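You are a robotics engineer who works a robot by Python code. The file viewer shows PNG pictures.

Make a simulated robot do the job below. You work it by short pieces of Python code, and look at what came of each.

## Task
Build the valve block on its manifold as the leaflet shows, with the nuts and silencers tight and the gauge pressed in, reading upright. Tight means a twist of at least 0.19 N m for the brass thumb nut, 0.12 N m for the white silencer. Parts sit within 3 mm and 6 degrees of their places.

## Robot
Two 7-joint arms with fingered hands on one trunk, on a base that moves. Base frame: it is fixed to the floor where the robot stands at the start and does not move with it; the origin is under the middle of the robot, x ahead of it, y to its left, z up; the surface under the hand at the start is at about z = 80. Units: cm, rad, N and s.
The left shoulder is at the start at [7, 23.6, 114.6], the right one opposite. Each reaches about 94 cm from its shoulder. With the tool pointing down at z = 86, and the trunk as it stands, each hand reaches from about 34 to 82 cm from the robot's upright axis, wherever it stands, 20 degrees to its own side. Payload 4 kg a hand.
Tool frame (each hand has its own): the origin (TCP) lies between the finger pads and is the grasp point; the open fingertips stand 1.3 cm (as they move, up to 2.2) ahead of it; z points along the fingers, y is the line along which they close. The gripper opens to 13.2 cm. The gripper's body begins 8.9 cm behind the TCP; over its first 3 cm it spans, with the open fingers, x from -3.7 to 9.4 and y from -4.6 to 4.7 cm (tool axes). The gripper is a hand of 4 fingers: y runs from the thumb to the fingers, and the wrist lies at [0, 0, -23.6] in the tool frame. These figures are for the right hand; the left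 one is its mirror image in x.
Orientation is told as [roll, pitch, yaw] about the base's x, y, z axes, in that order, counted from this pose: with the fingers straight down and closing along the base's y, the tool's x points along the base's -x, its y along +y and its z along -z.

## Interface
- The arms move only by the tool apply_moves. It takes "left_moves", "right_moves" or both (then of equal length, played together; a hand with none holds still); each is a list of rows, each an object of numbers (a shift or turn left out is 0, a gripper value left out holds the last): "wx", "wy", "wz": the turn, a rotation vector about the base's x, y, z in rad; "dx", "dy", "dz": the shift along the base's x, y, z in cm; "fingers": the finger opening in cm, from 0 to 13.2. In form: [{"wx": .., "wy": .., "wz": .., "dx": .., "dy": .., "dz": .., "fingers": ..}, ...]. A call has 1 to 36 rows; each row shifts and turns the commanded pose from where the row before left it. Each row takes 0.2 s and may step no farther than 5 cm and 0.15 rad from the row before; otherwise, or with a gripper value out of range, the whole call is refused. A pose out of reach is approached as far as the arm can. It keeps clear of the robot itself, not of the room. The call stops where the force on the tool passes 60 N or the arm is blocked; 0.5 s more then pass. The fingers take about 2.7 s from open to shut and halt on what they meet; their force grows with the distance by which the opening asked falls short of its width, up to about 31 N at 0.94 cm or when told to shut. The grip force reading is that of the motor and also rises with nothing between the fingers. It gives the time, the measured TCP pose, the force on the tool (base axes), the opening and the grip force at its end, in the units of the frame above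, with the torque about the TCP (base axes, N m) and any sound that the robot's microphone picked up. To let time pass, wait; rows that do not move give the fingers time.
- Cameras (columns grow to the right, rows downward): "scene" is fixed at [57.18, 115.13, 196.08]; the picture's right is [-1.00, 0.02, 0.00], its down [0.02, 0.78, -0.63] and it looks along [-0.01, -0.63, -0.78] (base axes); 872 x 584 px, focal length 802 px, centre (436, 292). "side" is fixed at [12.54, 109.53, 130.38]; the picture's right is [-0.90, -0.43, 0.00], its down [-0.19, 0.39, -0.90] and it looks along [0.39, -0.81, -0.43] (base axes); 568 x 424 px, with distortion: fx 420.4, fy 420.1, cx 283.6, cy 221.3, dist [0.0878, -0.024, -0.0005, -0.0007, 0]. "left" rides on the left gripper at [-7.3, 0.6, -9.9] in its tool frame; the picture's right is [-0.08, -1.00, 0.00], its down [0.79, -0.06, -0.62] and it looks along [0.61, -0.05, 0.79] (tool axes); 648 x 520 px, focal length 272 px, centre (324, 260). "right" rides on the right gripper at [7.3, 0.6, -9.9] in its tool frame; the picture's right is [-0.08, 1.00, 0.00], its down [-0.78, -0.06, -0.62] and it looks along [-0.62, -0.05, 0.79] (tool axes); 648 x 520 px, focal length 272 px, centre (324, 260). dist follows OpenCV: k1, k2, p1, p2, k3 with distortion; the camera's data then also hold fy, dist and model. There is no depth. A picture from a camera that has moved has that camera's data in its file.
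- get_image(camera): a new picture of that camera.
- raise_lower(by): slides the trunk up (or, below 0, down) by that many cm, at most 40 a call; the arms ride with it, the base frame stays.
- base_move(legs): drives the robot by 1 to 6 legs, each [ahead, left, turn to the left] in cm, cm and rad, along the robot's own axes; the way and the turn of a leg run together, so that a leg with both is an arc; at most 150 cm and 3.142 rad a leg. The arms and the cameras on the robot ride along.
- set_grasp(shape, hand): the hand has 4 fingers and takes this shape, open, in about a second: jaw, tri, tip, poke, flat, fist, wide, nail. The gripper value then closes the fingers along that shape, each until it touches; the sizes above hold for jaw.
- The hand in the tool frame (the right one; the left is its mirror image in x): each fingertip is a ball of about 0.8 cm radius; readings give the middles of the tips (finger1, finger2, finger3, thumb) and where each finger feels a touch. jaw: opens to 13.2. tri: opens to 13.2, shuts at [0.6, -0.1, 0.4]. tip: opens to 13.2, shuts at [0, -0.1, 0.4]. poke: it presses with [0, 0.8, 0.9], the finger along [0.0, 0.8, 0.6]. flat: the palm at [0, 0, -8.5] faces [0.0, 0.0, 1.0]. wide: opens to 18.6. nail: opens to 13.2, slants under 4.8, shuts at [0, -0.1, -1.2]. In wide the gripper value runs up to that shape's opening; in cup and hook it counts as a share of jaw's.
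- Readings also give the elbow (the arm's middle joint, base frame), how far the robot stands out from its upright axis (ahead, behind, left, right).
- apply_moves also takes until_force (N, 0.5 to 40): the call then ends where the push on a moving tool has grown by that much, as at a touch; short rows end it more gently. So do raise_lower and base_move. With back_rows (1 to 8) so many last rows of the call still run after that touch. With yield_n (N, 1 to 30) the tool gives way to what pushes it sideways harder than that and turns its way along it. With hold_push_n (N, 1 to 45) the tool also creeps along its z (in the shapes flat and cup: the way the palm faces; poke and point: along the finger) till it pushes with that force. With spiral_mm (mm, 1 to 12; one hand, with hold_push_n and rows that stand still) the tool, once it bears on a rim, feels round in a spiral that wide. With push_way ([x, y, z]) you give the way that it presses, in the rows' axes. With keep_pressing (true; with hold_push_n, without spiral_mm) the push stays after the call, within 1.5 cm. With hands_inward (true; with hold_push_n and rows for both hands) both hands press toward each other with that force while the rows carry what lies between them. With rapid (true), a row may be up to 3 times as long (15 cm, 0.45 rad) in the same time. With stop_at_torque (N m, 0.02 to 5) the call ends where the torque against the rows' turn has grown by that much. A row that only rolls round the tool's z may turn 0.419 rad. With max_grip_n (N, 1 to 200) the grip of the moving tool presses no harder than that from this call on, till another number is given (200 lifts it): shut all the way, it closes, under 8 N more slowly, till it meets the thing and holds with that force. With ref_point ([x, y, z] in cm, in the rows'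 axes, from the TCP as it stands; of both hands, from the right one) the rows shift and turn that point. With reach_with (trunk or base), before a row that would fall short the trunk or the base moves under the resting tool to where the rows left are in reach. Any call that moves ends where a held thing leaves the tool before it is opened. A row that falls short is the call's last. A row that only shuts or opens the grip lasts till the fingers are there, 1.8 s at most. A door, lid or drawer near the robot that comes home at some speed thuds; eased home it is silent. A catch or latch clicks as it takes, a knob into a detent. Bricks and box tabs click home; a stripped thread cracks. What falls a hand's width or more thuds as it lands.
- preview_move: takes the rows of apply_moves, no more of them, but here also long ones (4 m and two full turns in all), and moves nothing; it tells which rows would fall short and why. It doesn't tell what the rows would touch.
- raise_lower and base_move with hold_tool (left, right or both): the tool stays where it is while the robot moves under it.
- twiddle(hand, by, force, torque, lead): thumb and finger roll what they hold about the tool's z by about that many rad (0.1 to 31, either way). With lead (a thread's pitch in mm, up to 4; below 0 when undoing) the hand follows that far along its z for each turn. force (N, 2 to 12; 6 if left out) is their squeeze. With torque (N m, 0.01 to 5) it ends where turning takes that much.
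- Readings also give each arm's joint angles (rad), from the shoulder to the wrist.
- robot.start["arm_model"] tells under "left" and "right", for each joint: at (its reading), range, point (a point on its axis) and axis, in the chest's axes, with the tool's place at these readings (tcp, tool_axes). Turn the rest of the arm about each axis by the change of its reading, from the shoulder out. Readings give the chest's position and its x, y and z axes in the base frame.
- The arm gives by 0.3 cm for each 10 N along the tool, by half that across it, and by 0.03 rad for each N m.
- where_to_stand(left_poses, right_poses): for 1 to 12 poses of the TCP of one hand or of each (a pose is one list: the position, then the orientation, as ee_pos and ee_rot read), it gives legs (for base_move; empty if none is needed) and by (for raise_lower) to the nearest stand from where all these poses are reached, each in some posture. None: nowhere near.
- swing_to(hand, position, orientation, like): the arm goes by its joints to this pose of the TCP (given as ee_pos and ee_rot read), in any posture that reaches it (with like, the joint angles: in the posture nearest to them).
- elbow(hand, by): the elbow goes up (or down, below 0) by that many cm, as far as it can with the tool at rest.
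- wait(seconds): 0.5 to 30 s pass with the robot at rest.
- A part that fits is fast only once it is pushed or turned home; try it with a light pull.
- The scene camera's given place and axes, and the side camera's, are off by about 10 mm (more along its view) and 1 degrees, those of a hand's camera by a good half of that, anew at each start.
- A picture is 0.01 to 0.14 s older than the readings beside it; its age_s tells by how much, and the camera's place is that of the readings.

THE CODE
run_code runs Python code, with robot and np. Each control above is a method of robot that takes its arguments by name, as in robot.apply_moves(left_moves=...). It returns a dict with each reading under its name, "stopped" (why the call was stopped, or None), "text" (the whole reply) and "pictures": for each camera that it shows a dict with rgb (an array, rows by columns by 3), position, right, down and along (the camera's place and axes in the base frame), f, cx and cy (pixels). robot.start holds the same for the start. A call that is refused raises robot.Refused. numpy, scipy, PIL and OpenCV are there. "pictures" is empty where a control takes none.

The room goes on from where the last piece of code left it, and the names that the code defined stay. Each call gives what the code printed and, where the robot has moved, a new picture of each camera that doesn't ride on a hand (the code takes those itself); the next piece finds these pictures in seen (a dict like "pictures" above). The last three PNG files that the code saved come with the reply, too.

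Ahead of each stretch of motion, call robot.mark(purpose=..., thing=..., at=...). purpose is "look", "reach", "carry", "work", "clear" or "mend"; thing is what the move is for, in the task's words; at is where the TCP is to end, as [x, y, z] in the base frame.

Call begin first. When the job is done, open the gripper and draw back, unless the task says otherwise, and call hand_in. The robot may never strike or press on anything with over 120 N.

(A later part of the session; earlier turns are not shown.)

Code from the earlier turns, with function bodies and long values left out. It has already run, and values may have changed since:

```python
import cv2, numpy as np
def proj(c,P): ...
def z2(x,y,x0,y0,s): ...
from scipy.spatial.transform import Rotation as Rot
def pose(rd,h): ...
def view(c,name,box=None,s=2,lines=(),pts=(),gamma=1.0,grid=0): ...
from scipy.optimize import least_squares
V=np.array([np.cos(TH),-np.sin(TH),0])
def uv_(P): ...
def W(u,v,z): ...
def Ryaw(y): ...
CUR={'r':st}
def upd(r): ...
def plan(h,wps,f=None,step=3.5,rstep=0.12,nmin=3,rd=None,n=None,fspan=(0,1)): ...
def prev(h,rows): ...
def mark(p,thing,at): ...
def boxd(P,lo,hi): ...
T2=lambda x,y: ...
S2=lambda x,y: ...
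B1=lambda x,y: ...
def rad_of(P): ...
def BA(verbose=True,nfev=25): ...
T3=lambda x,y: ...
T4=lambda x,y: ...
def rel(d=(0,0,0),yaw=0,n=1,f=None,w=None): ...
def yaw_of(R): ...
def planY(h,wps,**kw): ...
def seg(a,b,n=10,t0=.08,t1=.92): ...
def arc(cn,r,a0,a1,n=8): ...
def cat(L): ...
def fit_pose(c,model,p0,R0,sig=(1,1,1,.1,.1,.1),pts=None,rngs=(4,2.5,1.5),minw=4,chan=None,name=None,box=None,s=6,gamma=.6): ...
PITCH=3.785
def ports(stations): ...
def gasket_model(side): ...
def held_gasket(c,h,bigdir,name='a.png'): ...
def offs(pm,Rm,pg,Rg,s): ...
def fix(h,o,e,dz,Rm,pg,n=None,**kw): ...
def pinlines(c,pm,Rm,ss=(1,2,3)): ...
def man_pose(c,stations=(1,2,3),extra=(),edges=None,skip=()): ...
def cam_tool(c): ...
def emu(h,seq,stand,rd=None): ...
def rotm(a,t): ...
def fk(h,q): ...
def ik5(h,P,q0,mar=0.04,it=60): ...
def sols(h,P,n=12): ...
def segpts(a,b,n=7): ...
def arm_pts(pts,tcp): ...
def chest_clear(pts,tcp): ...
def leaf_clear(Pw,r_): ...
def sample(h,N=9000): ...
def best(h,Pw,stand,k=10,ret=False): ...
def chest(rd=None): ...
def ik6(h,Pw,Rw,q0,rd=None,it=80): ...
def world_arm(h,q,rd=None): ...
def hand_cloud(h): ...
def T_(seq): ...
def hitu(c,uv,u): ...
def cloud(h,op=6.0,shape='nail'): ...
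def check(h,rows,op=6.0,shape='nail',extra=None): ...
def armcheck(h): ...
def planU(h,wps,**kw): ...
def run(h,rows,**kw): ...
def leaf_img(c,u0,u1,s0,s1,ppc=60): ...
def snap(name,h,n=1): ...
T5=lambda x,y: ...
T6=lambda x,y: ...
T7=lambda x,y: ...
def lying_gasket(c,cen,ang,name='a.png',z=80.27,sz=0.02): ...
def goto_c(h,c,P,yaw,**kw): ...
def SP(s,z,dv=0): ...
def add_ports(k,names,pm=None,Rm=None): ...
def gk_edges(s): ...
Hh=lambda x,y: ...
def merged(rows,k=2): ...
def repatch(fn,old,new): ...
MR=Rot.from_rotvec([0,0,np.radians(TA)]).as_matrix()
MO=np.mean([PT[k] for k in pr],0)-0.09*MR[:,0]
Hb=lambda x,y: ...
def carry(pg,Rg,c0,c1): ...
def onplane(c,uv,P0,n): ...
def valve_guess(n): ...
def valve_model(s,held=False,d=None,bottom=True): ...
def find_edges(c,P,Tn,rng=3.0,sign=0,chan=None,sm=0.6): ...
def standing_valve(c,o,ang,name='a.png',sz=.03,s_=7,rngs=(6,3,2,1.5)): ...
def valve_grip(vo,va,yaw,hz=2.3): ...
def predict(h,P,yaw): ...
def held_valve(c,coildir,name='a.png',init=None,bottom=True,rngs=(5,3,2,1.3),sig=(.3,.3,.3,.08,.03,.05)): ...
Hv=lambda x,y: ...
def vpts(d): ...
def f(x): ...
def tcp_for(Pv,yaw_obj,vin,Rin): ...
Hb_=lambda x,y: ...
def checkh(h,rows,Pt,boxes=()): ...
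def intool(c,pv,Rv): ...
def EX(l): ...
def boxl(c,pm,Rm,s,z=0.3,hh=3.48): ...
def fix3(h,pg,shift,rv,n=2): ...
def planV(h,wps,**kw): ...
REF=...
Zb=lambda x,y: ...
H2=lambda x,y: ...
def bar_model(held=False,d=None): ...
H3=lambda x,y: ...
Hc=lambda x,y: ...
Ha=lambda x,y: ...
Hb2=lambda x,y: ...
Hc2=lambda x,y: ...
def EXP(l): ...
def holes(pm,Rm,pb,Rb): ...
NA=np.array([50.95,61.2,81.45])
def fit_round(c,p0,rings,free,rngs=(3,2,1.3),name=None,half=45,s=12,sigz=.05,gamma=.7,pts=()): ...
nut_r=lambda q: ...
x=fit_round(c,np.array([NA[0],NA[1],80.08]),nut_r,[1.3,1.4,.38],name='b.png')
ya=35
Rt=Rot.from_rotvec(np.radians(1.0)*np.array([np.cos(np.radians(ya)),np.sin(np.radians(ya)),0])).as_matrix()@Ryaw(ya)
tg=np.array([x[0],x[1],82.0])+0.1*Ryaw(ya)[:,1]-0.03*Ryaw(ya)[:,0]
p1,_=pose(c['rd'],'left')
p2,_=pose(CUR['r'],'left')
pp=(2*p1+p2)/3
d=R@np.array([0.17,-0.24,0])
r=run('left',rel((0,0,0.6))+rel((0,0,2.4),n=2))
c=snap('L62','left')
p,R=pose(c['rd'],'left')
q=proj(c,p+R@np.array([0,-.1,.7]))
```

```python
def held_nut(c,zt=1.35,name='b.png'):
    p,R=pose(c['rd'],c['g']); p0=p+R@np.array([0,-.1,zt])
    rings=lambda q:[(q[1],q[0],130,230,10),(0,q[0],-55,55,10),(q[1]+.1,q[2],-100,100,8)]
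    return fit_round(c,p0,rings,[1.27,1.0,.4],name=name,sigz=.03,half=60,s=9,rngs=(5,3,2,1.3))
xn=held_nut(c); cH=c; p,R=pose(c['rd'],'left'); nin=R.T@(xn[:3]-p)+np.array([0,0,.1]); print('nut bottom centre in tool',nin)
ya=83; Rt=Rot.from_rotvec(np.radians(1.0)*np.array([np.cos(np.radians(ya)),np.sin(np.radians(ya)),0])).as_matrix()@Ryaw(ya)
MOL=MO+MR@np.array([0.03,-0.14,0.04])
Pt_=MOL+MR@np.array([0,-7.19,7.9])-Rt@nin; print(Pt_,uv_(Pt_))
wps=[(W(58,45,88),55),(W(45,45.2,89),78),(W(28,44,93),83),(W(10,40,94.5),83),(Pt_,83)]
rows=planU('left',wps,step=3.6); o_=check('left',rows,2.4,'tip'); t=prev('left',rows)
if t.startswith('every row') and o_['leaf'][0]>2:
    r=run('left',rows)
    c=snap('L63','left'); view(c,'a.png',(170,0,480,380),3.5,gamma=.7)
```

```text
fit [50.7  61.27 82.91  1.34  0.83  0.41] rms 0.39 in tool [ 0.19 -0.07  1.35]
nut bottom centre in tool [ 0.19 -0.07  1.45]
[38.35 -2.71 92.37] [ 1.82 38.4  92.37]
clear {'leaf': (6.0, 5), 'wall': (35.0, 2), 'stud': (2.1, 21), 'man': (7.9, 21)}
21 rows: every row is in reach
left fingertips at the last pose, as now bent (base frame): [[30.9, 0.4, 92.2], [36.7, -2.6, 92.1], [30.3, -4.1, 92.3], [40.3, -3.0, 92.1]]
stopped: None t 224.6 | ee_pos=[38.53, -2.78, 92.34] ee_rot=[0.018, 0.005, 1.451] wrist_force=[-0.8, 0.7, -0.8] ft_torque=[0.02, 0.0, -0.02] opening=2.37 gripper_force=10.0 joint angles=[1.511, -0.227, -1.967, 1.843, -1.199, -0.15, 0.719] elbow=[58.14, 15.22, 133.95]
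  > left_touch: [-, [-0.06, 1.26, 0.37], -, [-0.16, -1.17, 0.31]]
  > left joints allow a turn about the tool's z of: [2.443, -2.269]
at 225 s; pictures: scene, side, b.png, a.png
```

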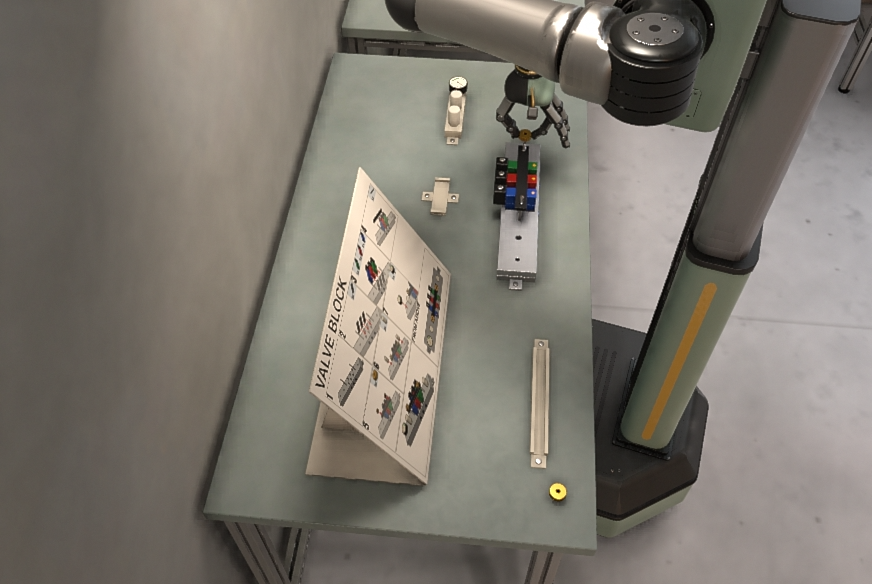

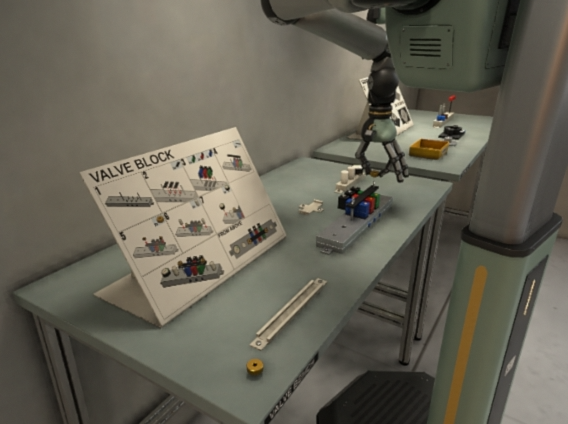

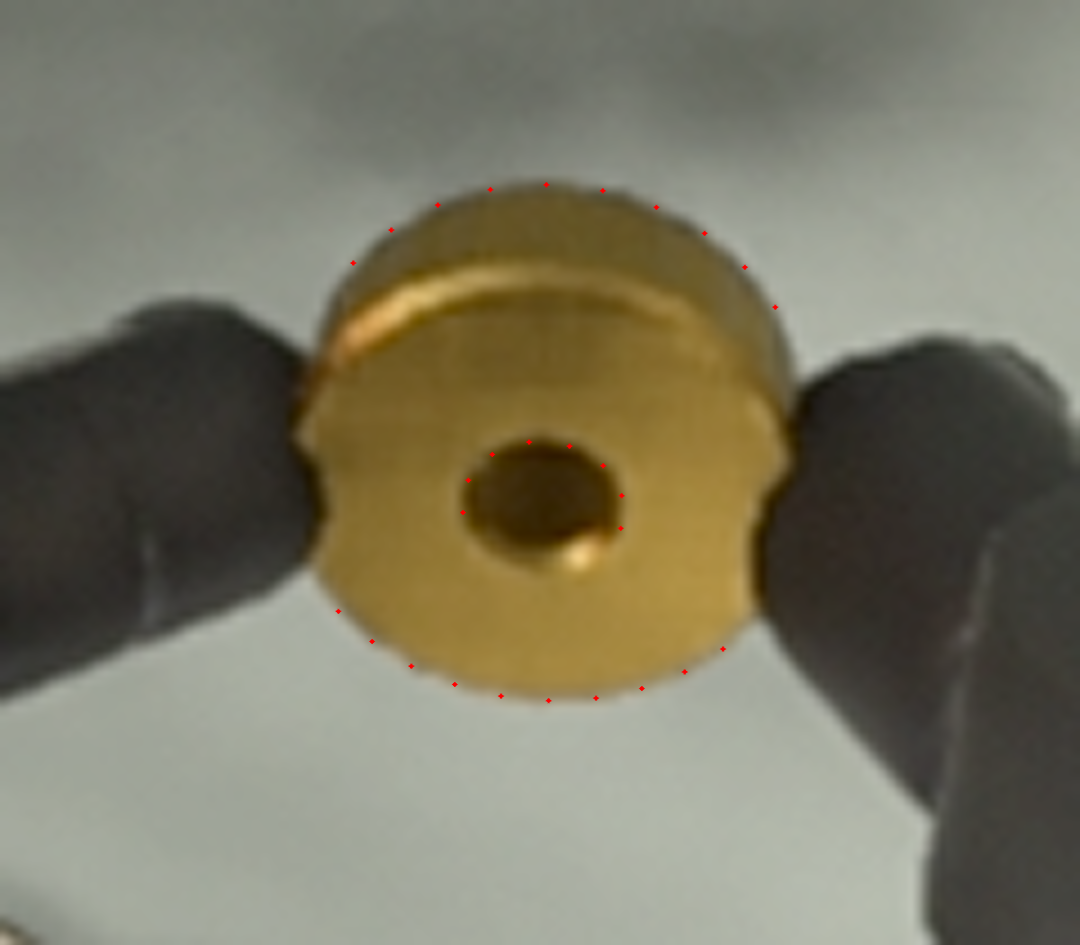

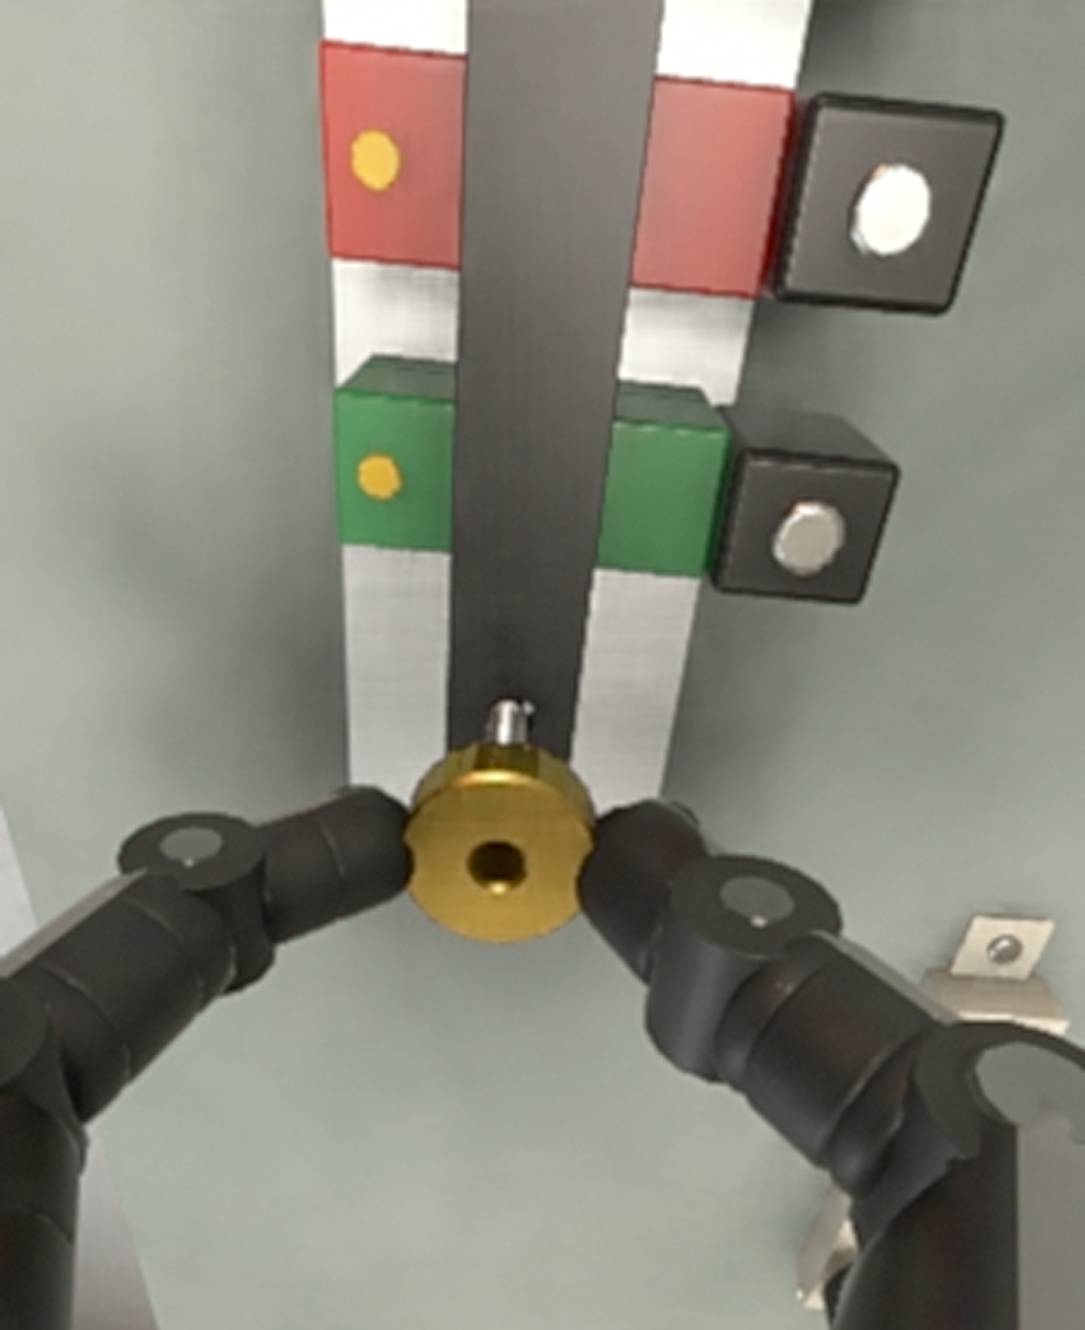

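```python
H35=lambda x,y:z2(x,y,170,0,3.5)
ex=EXP([(REF[0],H35(375,160)),(REF[1],H35(893,209)),((-2.2,-PITCH,3.87),H35(379,477)),((4.17,-PITCH,4.8),H35(810,540))])
ME=cat([seg((-3.55,-11,0),(-3.55,-7,0),8),seg((3.55,-11,0),(3.55,-7.5,0),8),seg((-3.55,-3,0),(-3.55,-1.5,0),3)])
pm,Rm=man_pose(c,(),extra=ex,edges=ME)
for P,px in ex: print(P,proj(c,pm+Rm@P)-px)
def nut_mid(c,zmid=.82,name='b.png'):
    p,R=pose(c['rd'],c['g']); p0=p+R@np.array([0.15,-.1,zmid])
    rings=lambda q:[(q[1]/2,q[0],130,230,10),(-q[1]/2,q[0],-50,50,10)]
    return fit_round(c,p0,rings,[1.29,.95],name=name,sigz=.01,half=60,s=9,rngs=(4,3,2,1.3))[:3]
pn=nut_mid(c)
print('nut against stud tip',Rm.T@(pn-pm)-np.array([0,-7.19,6.5+.6]))
view(c,'a.png',(280,170,360,280),12,gamma=.7,lines=[proj(c,pm+arc((0,-7.19,z_),r_,0,360,30)[0]@Rm.T) for z_,r_ in((4.38,.3),(4.38,.4),(5.2,.3),(6.5,.3))])
```

```text
manifold fit 4 rms 0.74 shift [ 0.04 -0.17 -0.02] rot deg [-0.04  0.08 -0.19]
[-2.2  -0.05  3.87] [-0.07  0.16]
[4.18 0.05 4.81] [0.57 0.2 ]
[-2.2  -3.79  3.87] [-0.19 -0.18]
[ 4.17 -3.79  4.8 ] [-0.2  -0.61]
fit [38.48 -2.83 91.45  1.29  0.93] rms 0.7 in tool [ 0.11 -0.06  0.82]
nut against stud tip [0.11 0.1  1.4 ]
at 225 s; pictures: b.png, a.png
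```

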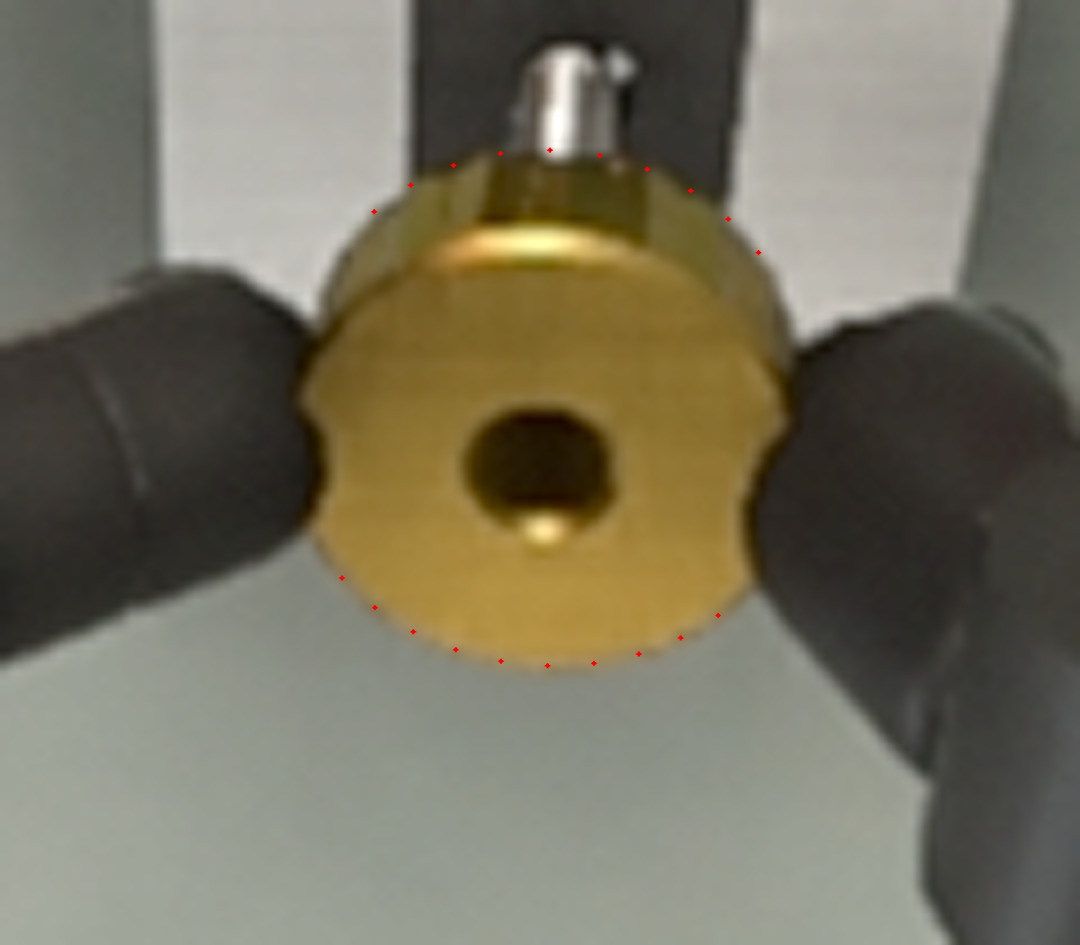

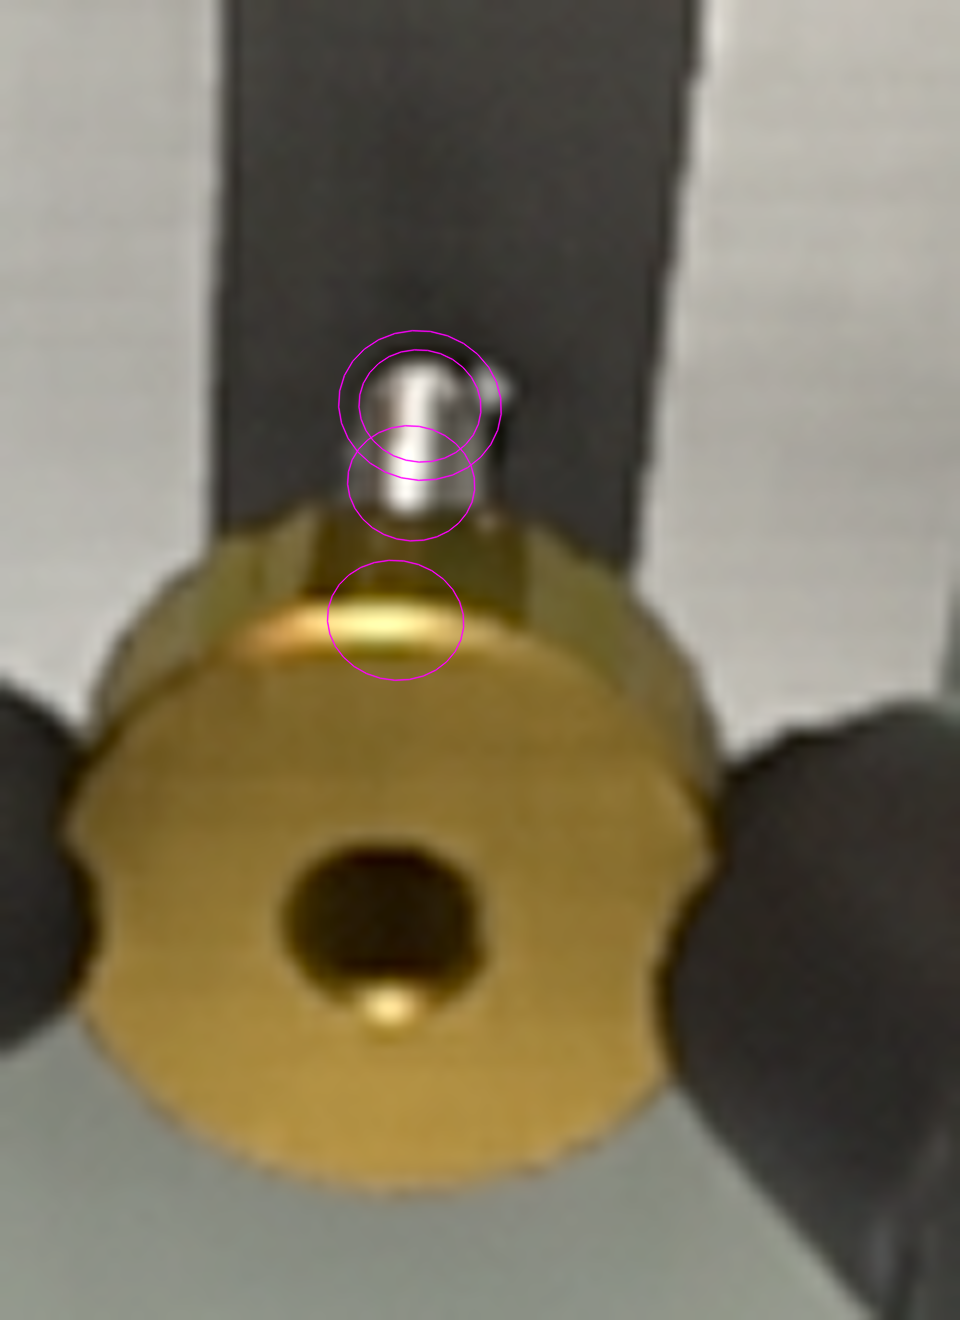

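```python
rows=rel(Rm@np.array([-0.11,-0.10,-0.8]),n=2)+rel((0,0,-1.6),n=8)
r=run('left',rows,until_force=2.0)
c0=c; c=snap('L64','left'); view(c,'a.png',(170,0,480,380),3.5,gamma=.7)
pn=nut_mid(c)
```

```text
stopped: None t 226.9 | ee_pos=[38.23, -2.99, 90.14] ee_rot=[0.018, 0.005, 1.451] wrist_force=[1.3, -0.3, -0.7] ft_torque=[-0.02, 0.01, 0.02] opening=2.37 gripper_force=9.9 joint angles=[1.47, -0.243, -2.009, 1.798, -1.171, -0.18, 0.689] elbow=[57.37, 15.28, 132.46]
  > left_touch: [-, [-0.06, 1.2, 0.44], -, [-0.09, -1.2, 0.32]]
  > left joints allow a turn about the tool's z of: [3.84, -2.443]
fit [38.39 -3.11 89.31  1.27  1.28] rms 1.67 in tool [ 0.17 -0.09  0.82]
at 227 s; pictures: scene, side, a.png, b.png
```

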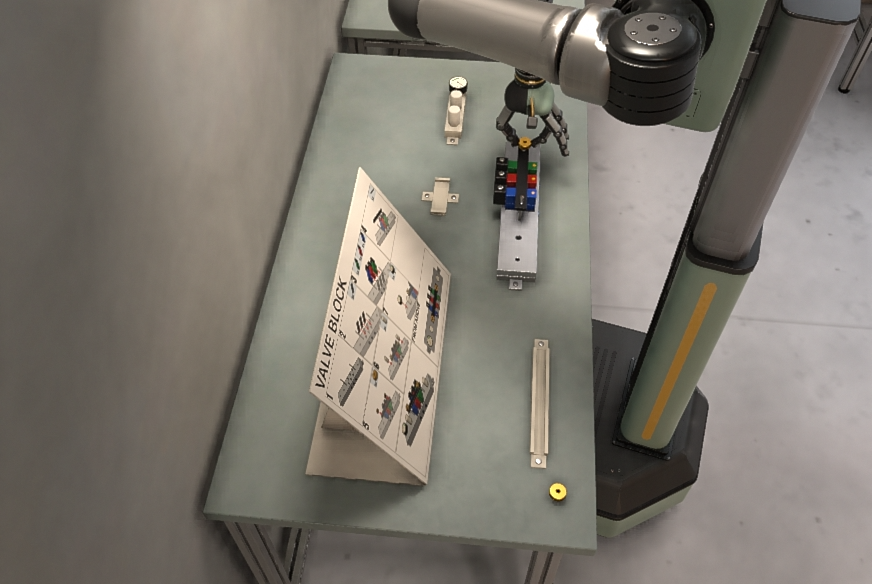

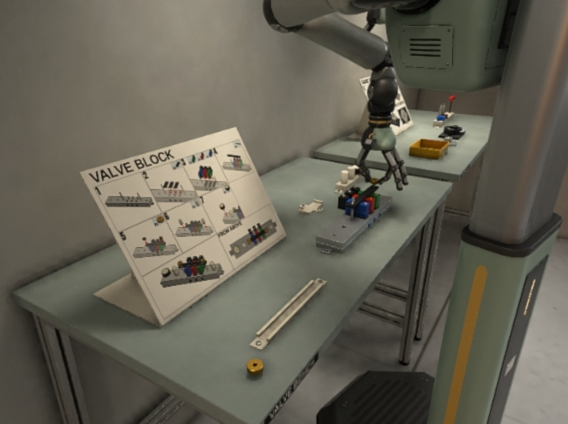

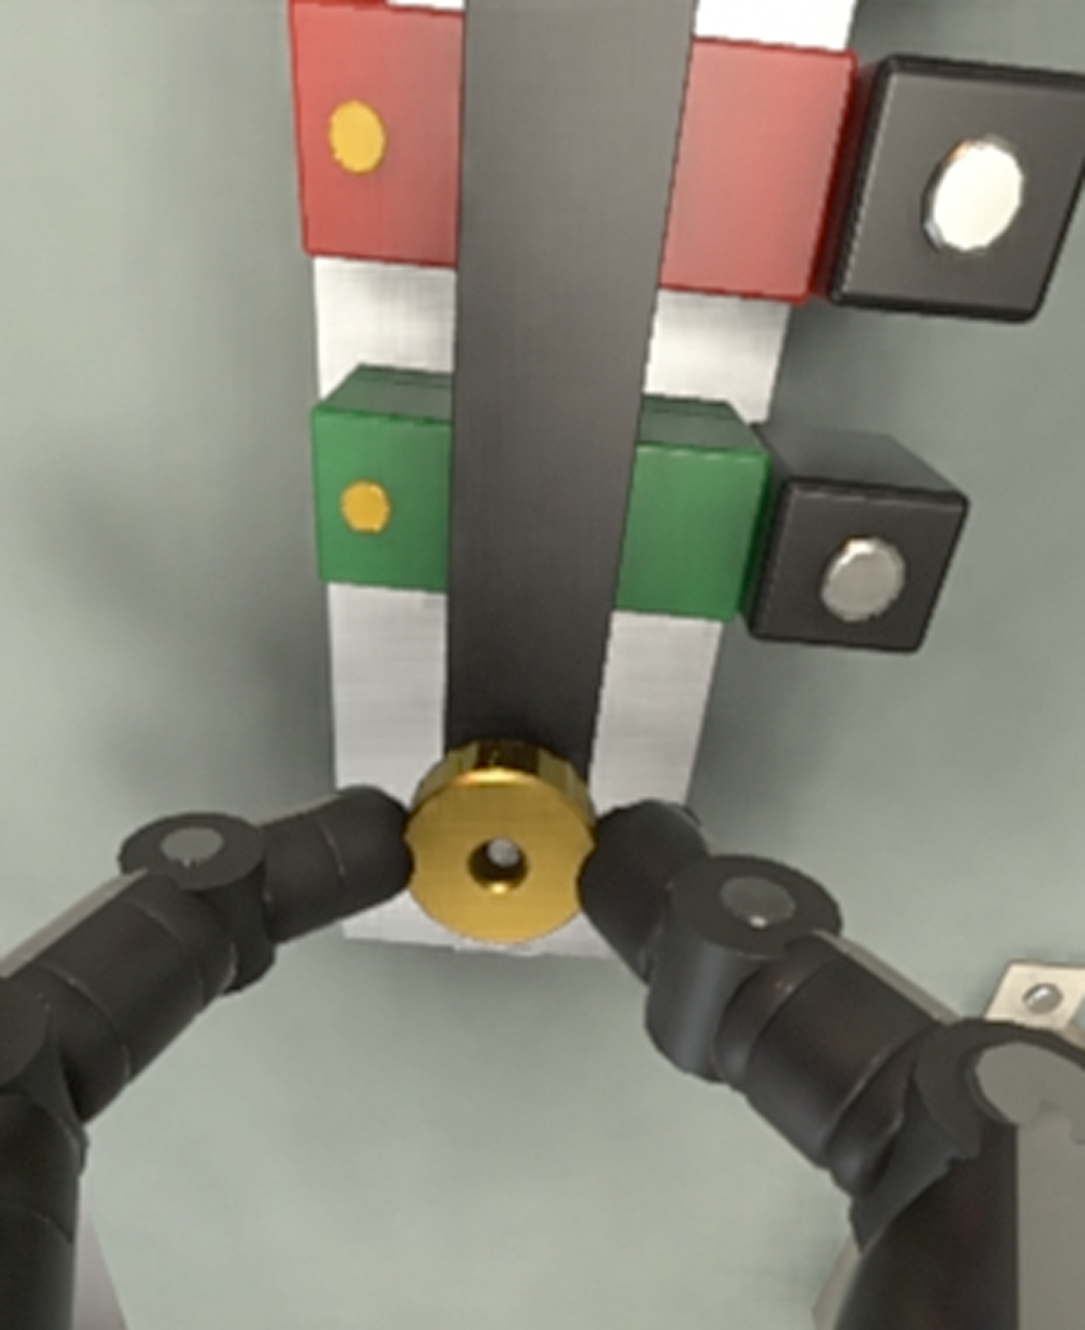

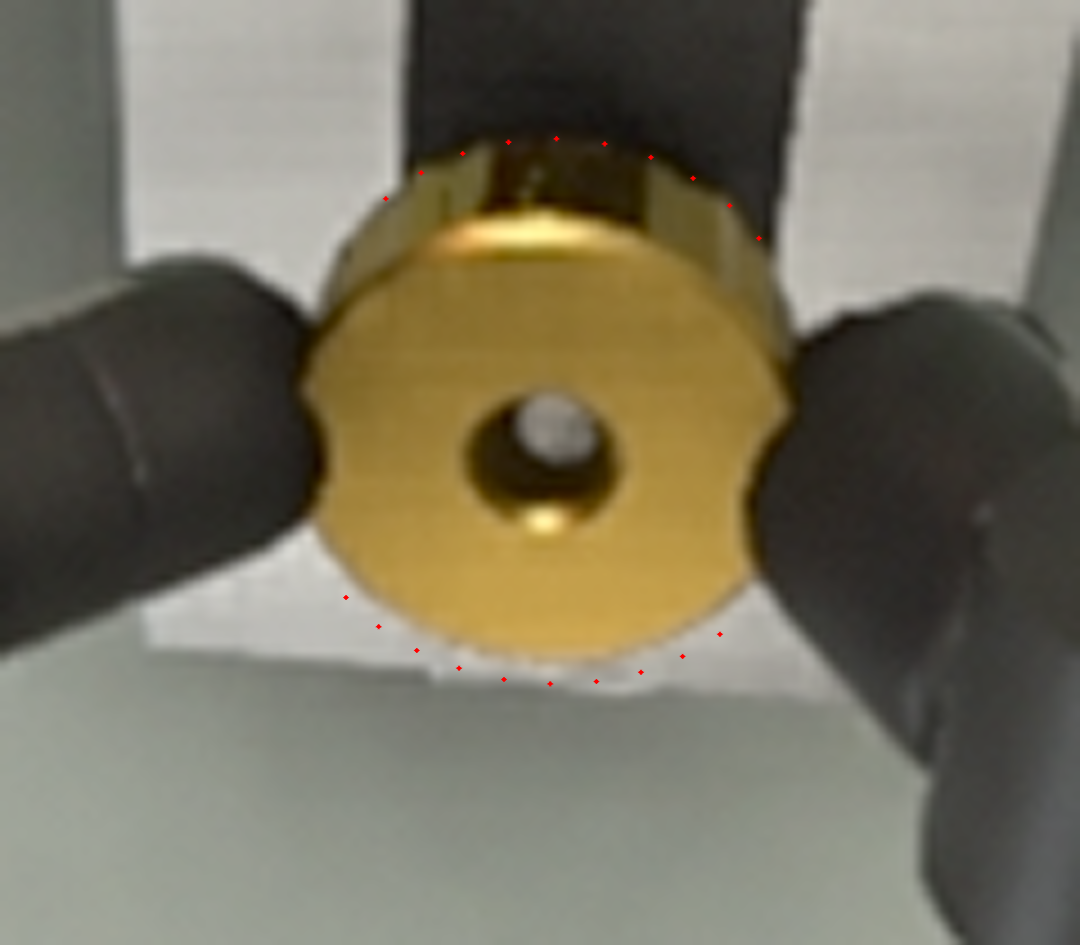

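```python
rows=rel(0.05*V+[0,0,-0.2])+rel((0,0,-1.4),n=7)
r=run('left',rows,until_force=2.5)
c=snap('L65','left'); view(c,'a.png',(170,0,480,380),3.5,gamma=.7)
pn=nut_mid(c)
```

```text
stopped: stopped in row 4 (left hand): the force on the tool changed by as much as was asked; the commanded pose now lies on the row's line, as far along as the tool got t 228.2 | ee_pos=[38.16, -3.02, 89.52] ee_rot=[0.018, 0.005, 1.451] wrist_force=[-0.6, -2.1, -1.4] ft_torque=[-0.01, 0.0, -0.02] opening=2.37 gripper_force=9.7 joint angles=[1.461, -0.241, -2.018, 1.791, -1.164, -0.187, 0.682] elbow=[57.92, 15.11, 132.35]
  > left_touch: [-, [-0.03, 1.21, 0.41], -, [-0.13, -1.26, 0.28]]
  > left joints allow a turn about the tool's z of: [3.84, -2.443]
  > stopped in row 4 (left hand): the force on the tool changed by as much as was asked; the commanded pose now lies on the row's line, as far along as the tool got
fit [38.43 -3.   88.81  1.31  0.85] rms 0.79 in tool [ 0.14 -0.07  0.82]
at 228 s; pictures: scene, side, a.png, b.png
```

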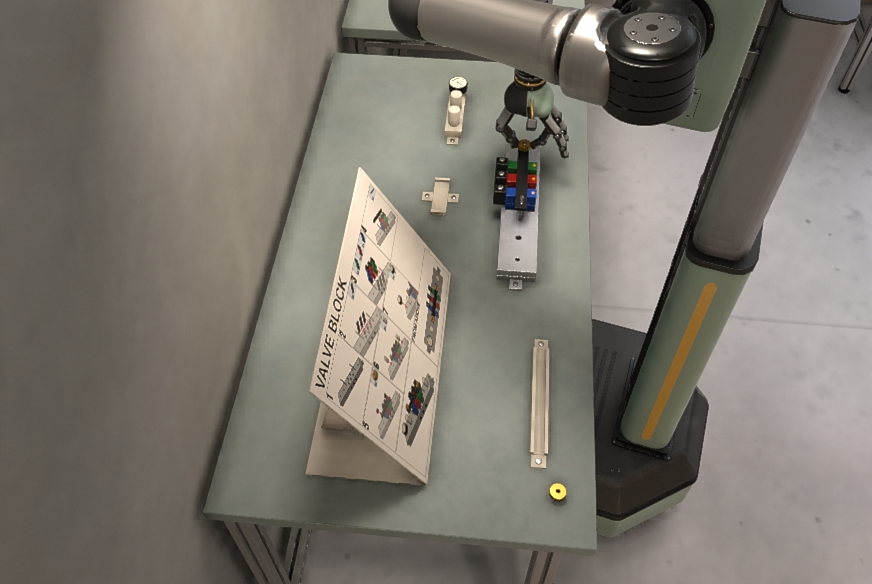

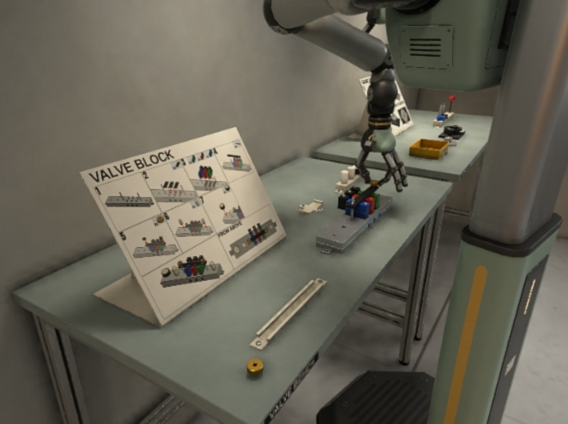

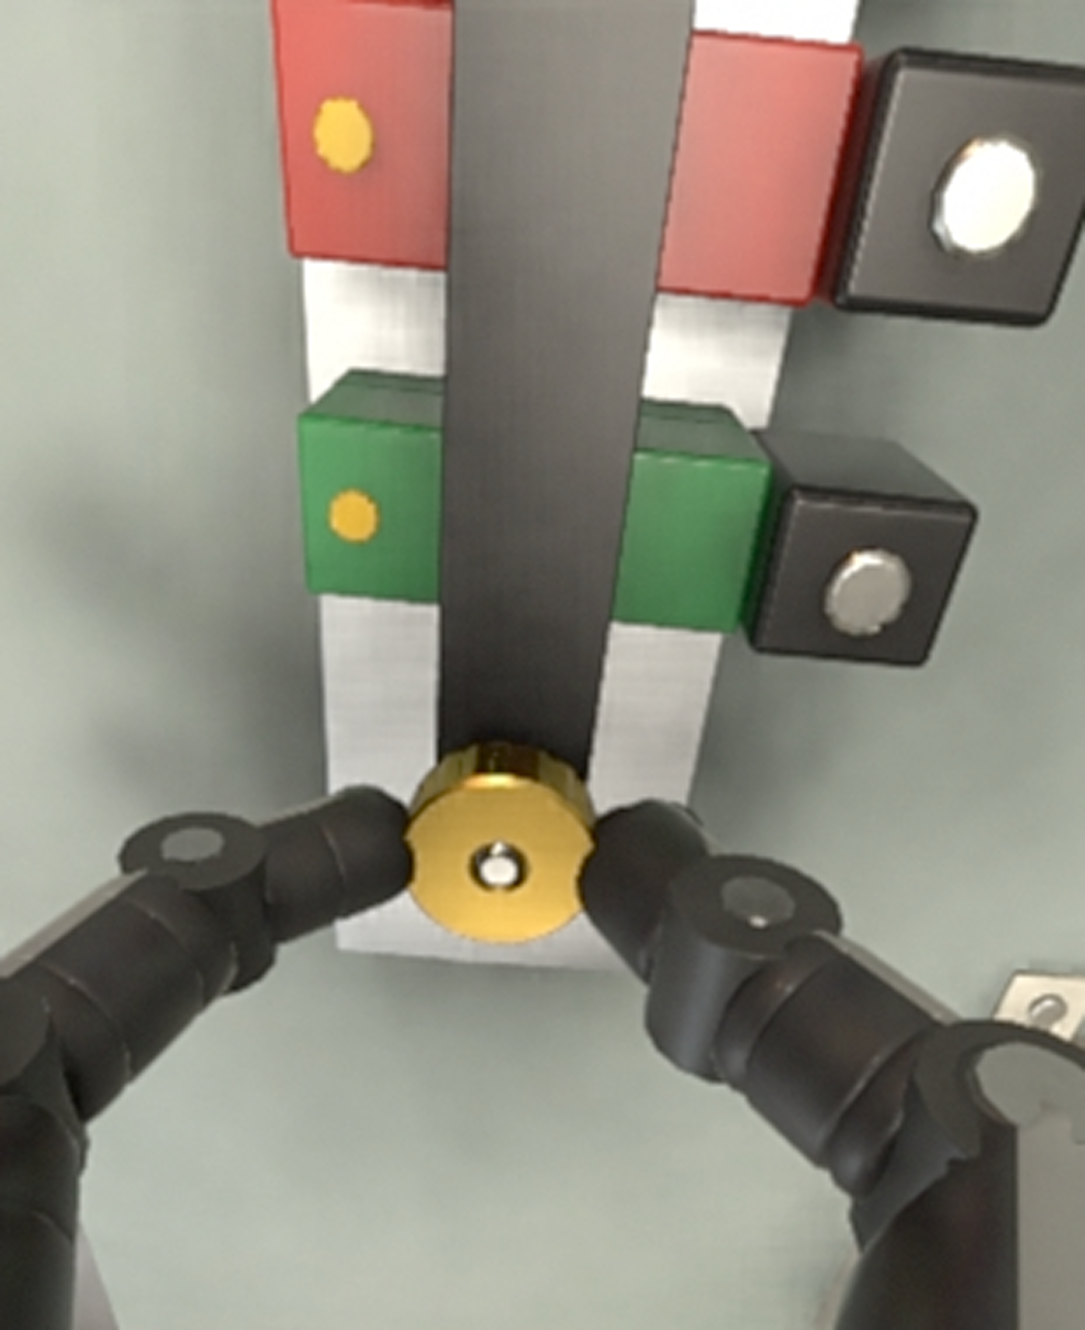

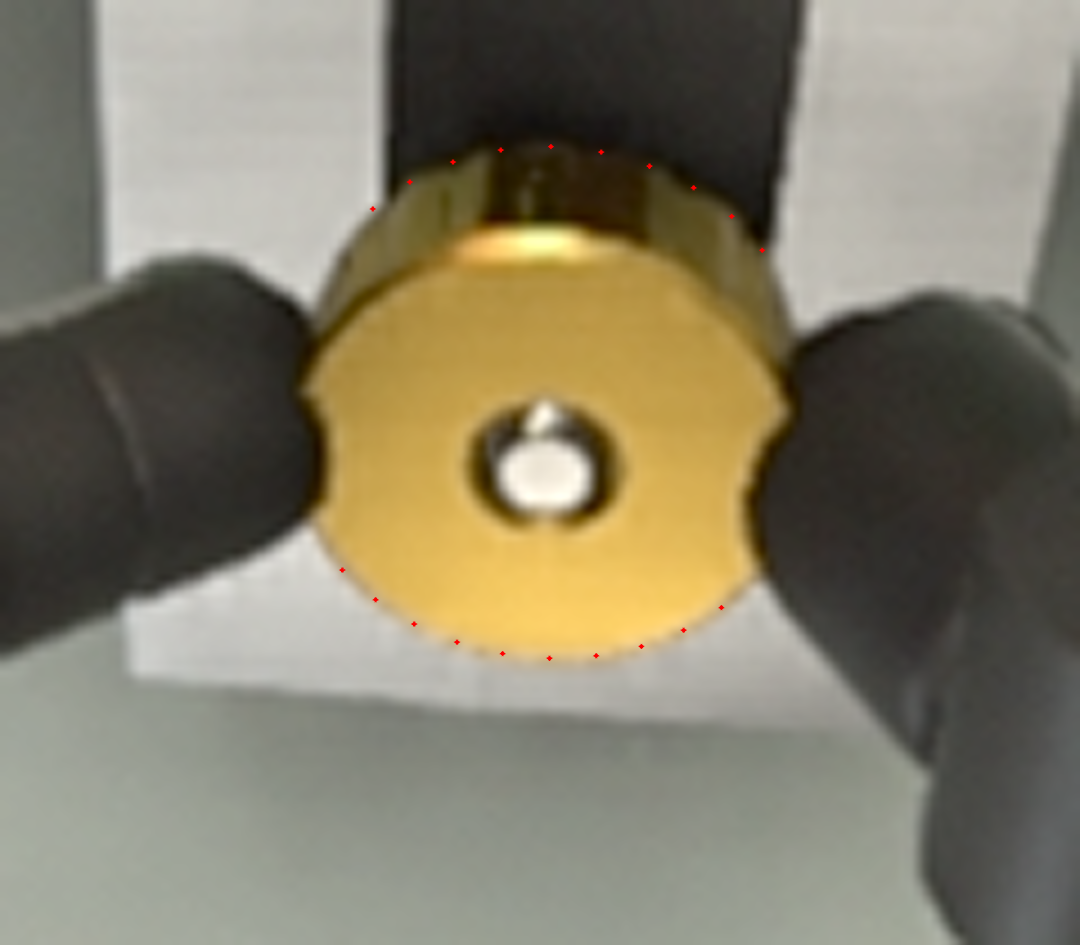

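```python
p,R=pose(CUR['r'],'left')
mark('work','brass thumb nut',list(p-[0,0,1.0]))
r=robot.twiddle(hand='left',by=6.28,force=6,torque=0.08,lead=4); upd(r); print(r['text']); print({k:v for k,v in r.items() if not k.startswith('right') and k not in('text','pictures')})
c=snap('L66','left'); view(c,'a.png',(170,0,480,380),3.5,gamma=.7); view(c,'b.png',(252,196,372,301),9,gamma=.7)
```

```text
t: 251.4
left_ee_pos: [38.41, -2.75, 89.61]
left_ee_rot: [-0.024, 0.001, -1.683]
left_wrist_force: [0.5, 0.0, 0.6]
left_mean force: [-0.15, -0.07, 0.23]
left_ft_torque: [0.02, -0.01, 0.0]
left_opening: 3.07
left_gripper_force: 0.1
left_shape: tip
left_fingertips: [[-2.24, 9.96, -0.97], [0.08, 2.35, 0.57], [2.29, 10.08, -0.94], [-0.05, -2.55, 0.36]]
left_joint angles: [1.625, -0.328, -2.152, 1.813, -0.962, -0.073, -2.367]
left_elbow: [55.97, 13.06, 136.97]
right_ee_pos: [47.63, -30.61, 119.85]
right_ee_rot: [-0.007, 0.002, 1.474]
right_wrist_force: [-1.1, 0.2, 0.0]
right_mean force: [-0.15, -0.15, 0.04]
right_ft_torque: [-0.03, -0.02, -0.01]
right_opening: 6.59
right_gripper_force: 0.1
right_shape: nail
right_fingertips: [[2.27, 10.33, -1.18], [-0.06, 4.1, 0.08], [-2.27, 10.29, -1.19], [0.02, -4.3, 0.06]]
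right_joint angles: [2.512, 0.934, -2.351, 2.012, -1.382, 0.464, -0.92]
right_elbow: [18.86, -37.49, 153.75]
trunk travel left (down, up): [-85.0, 9.0]
robot x, y, heading: [16.34, 17.08, -0.362]
stands out: [54.3, 28.8, 30.6, 58.8]
chest position: [16.35, 17.0, 137.06]
chest axes: [[0.9367, -0.3502, -0.003], [0.3502, 0.9367, 0.002], [0.0022, -0.0029, 1.0]]
fingers rolled: 6.283
strokes: 5
{'stopped': None, 't': 251.4, 'left_ee_pos': [38.41, -2.75, 89.61], 'left_ee_rot': [-0.024, 0.001, -1.683], 'left_wrist_force': [0.5, 0.0, 0.6], 'left_mean force': [-0.15, -0.07, 0.23], 'left_ft_torque': [0.02, -0.01, 0.0], 'left_opening': 3.07, 'left_gripper_force': 0.1, 'left_shape': 'tip', 'left_fingertips': [[-2.24, 9.96, -0.97], [0.08, 2.35, 0.57], [2.29, 10.08, -0.94], [-0.05, -2.55, 0.36]], 'left_joint angles': [1.625, -0.328, -2.152, 1.813, -0.962, -0.073, -2.367], 'left_elbow': [55.97, 13.06, 136.97], 'trunk travel left (down, up)': [-85.0, 9.0], 'robot x, y, heading': [16.34, 17.08, -0.362], 'stands out': [54.3, 28.8, 30.6, 58.8], 'chest position': [16.35, 17.0, 137.06], 'chest axes': [[0.9367, -0.3502, -0.003], [0.3502, 0.9367, 0.002], [0.0022, -0.0029, 1.0]], 'fingers rolled': 6.283, 'strokes': 5}
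at 251 s; pictures: scene, side, a.png, b.png
```

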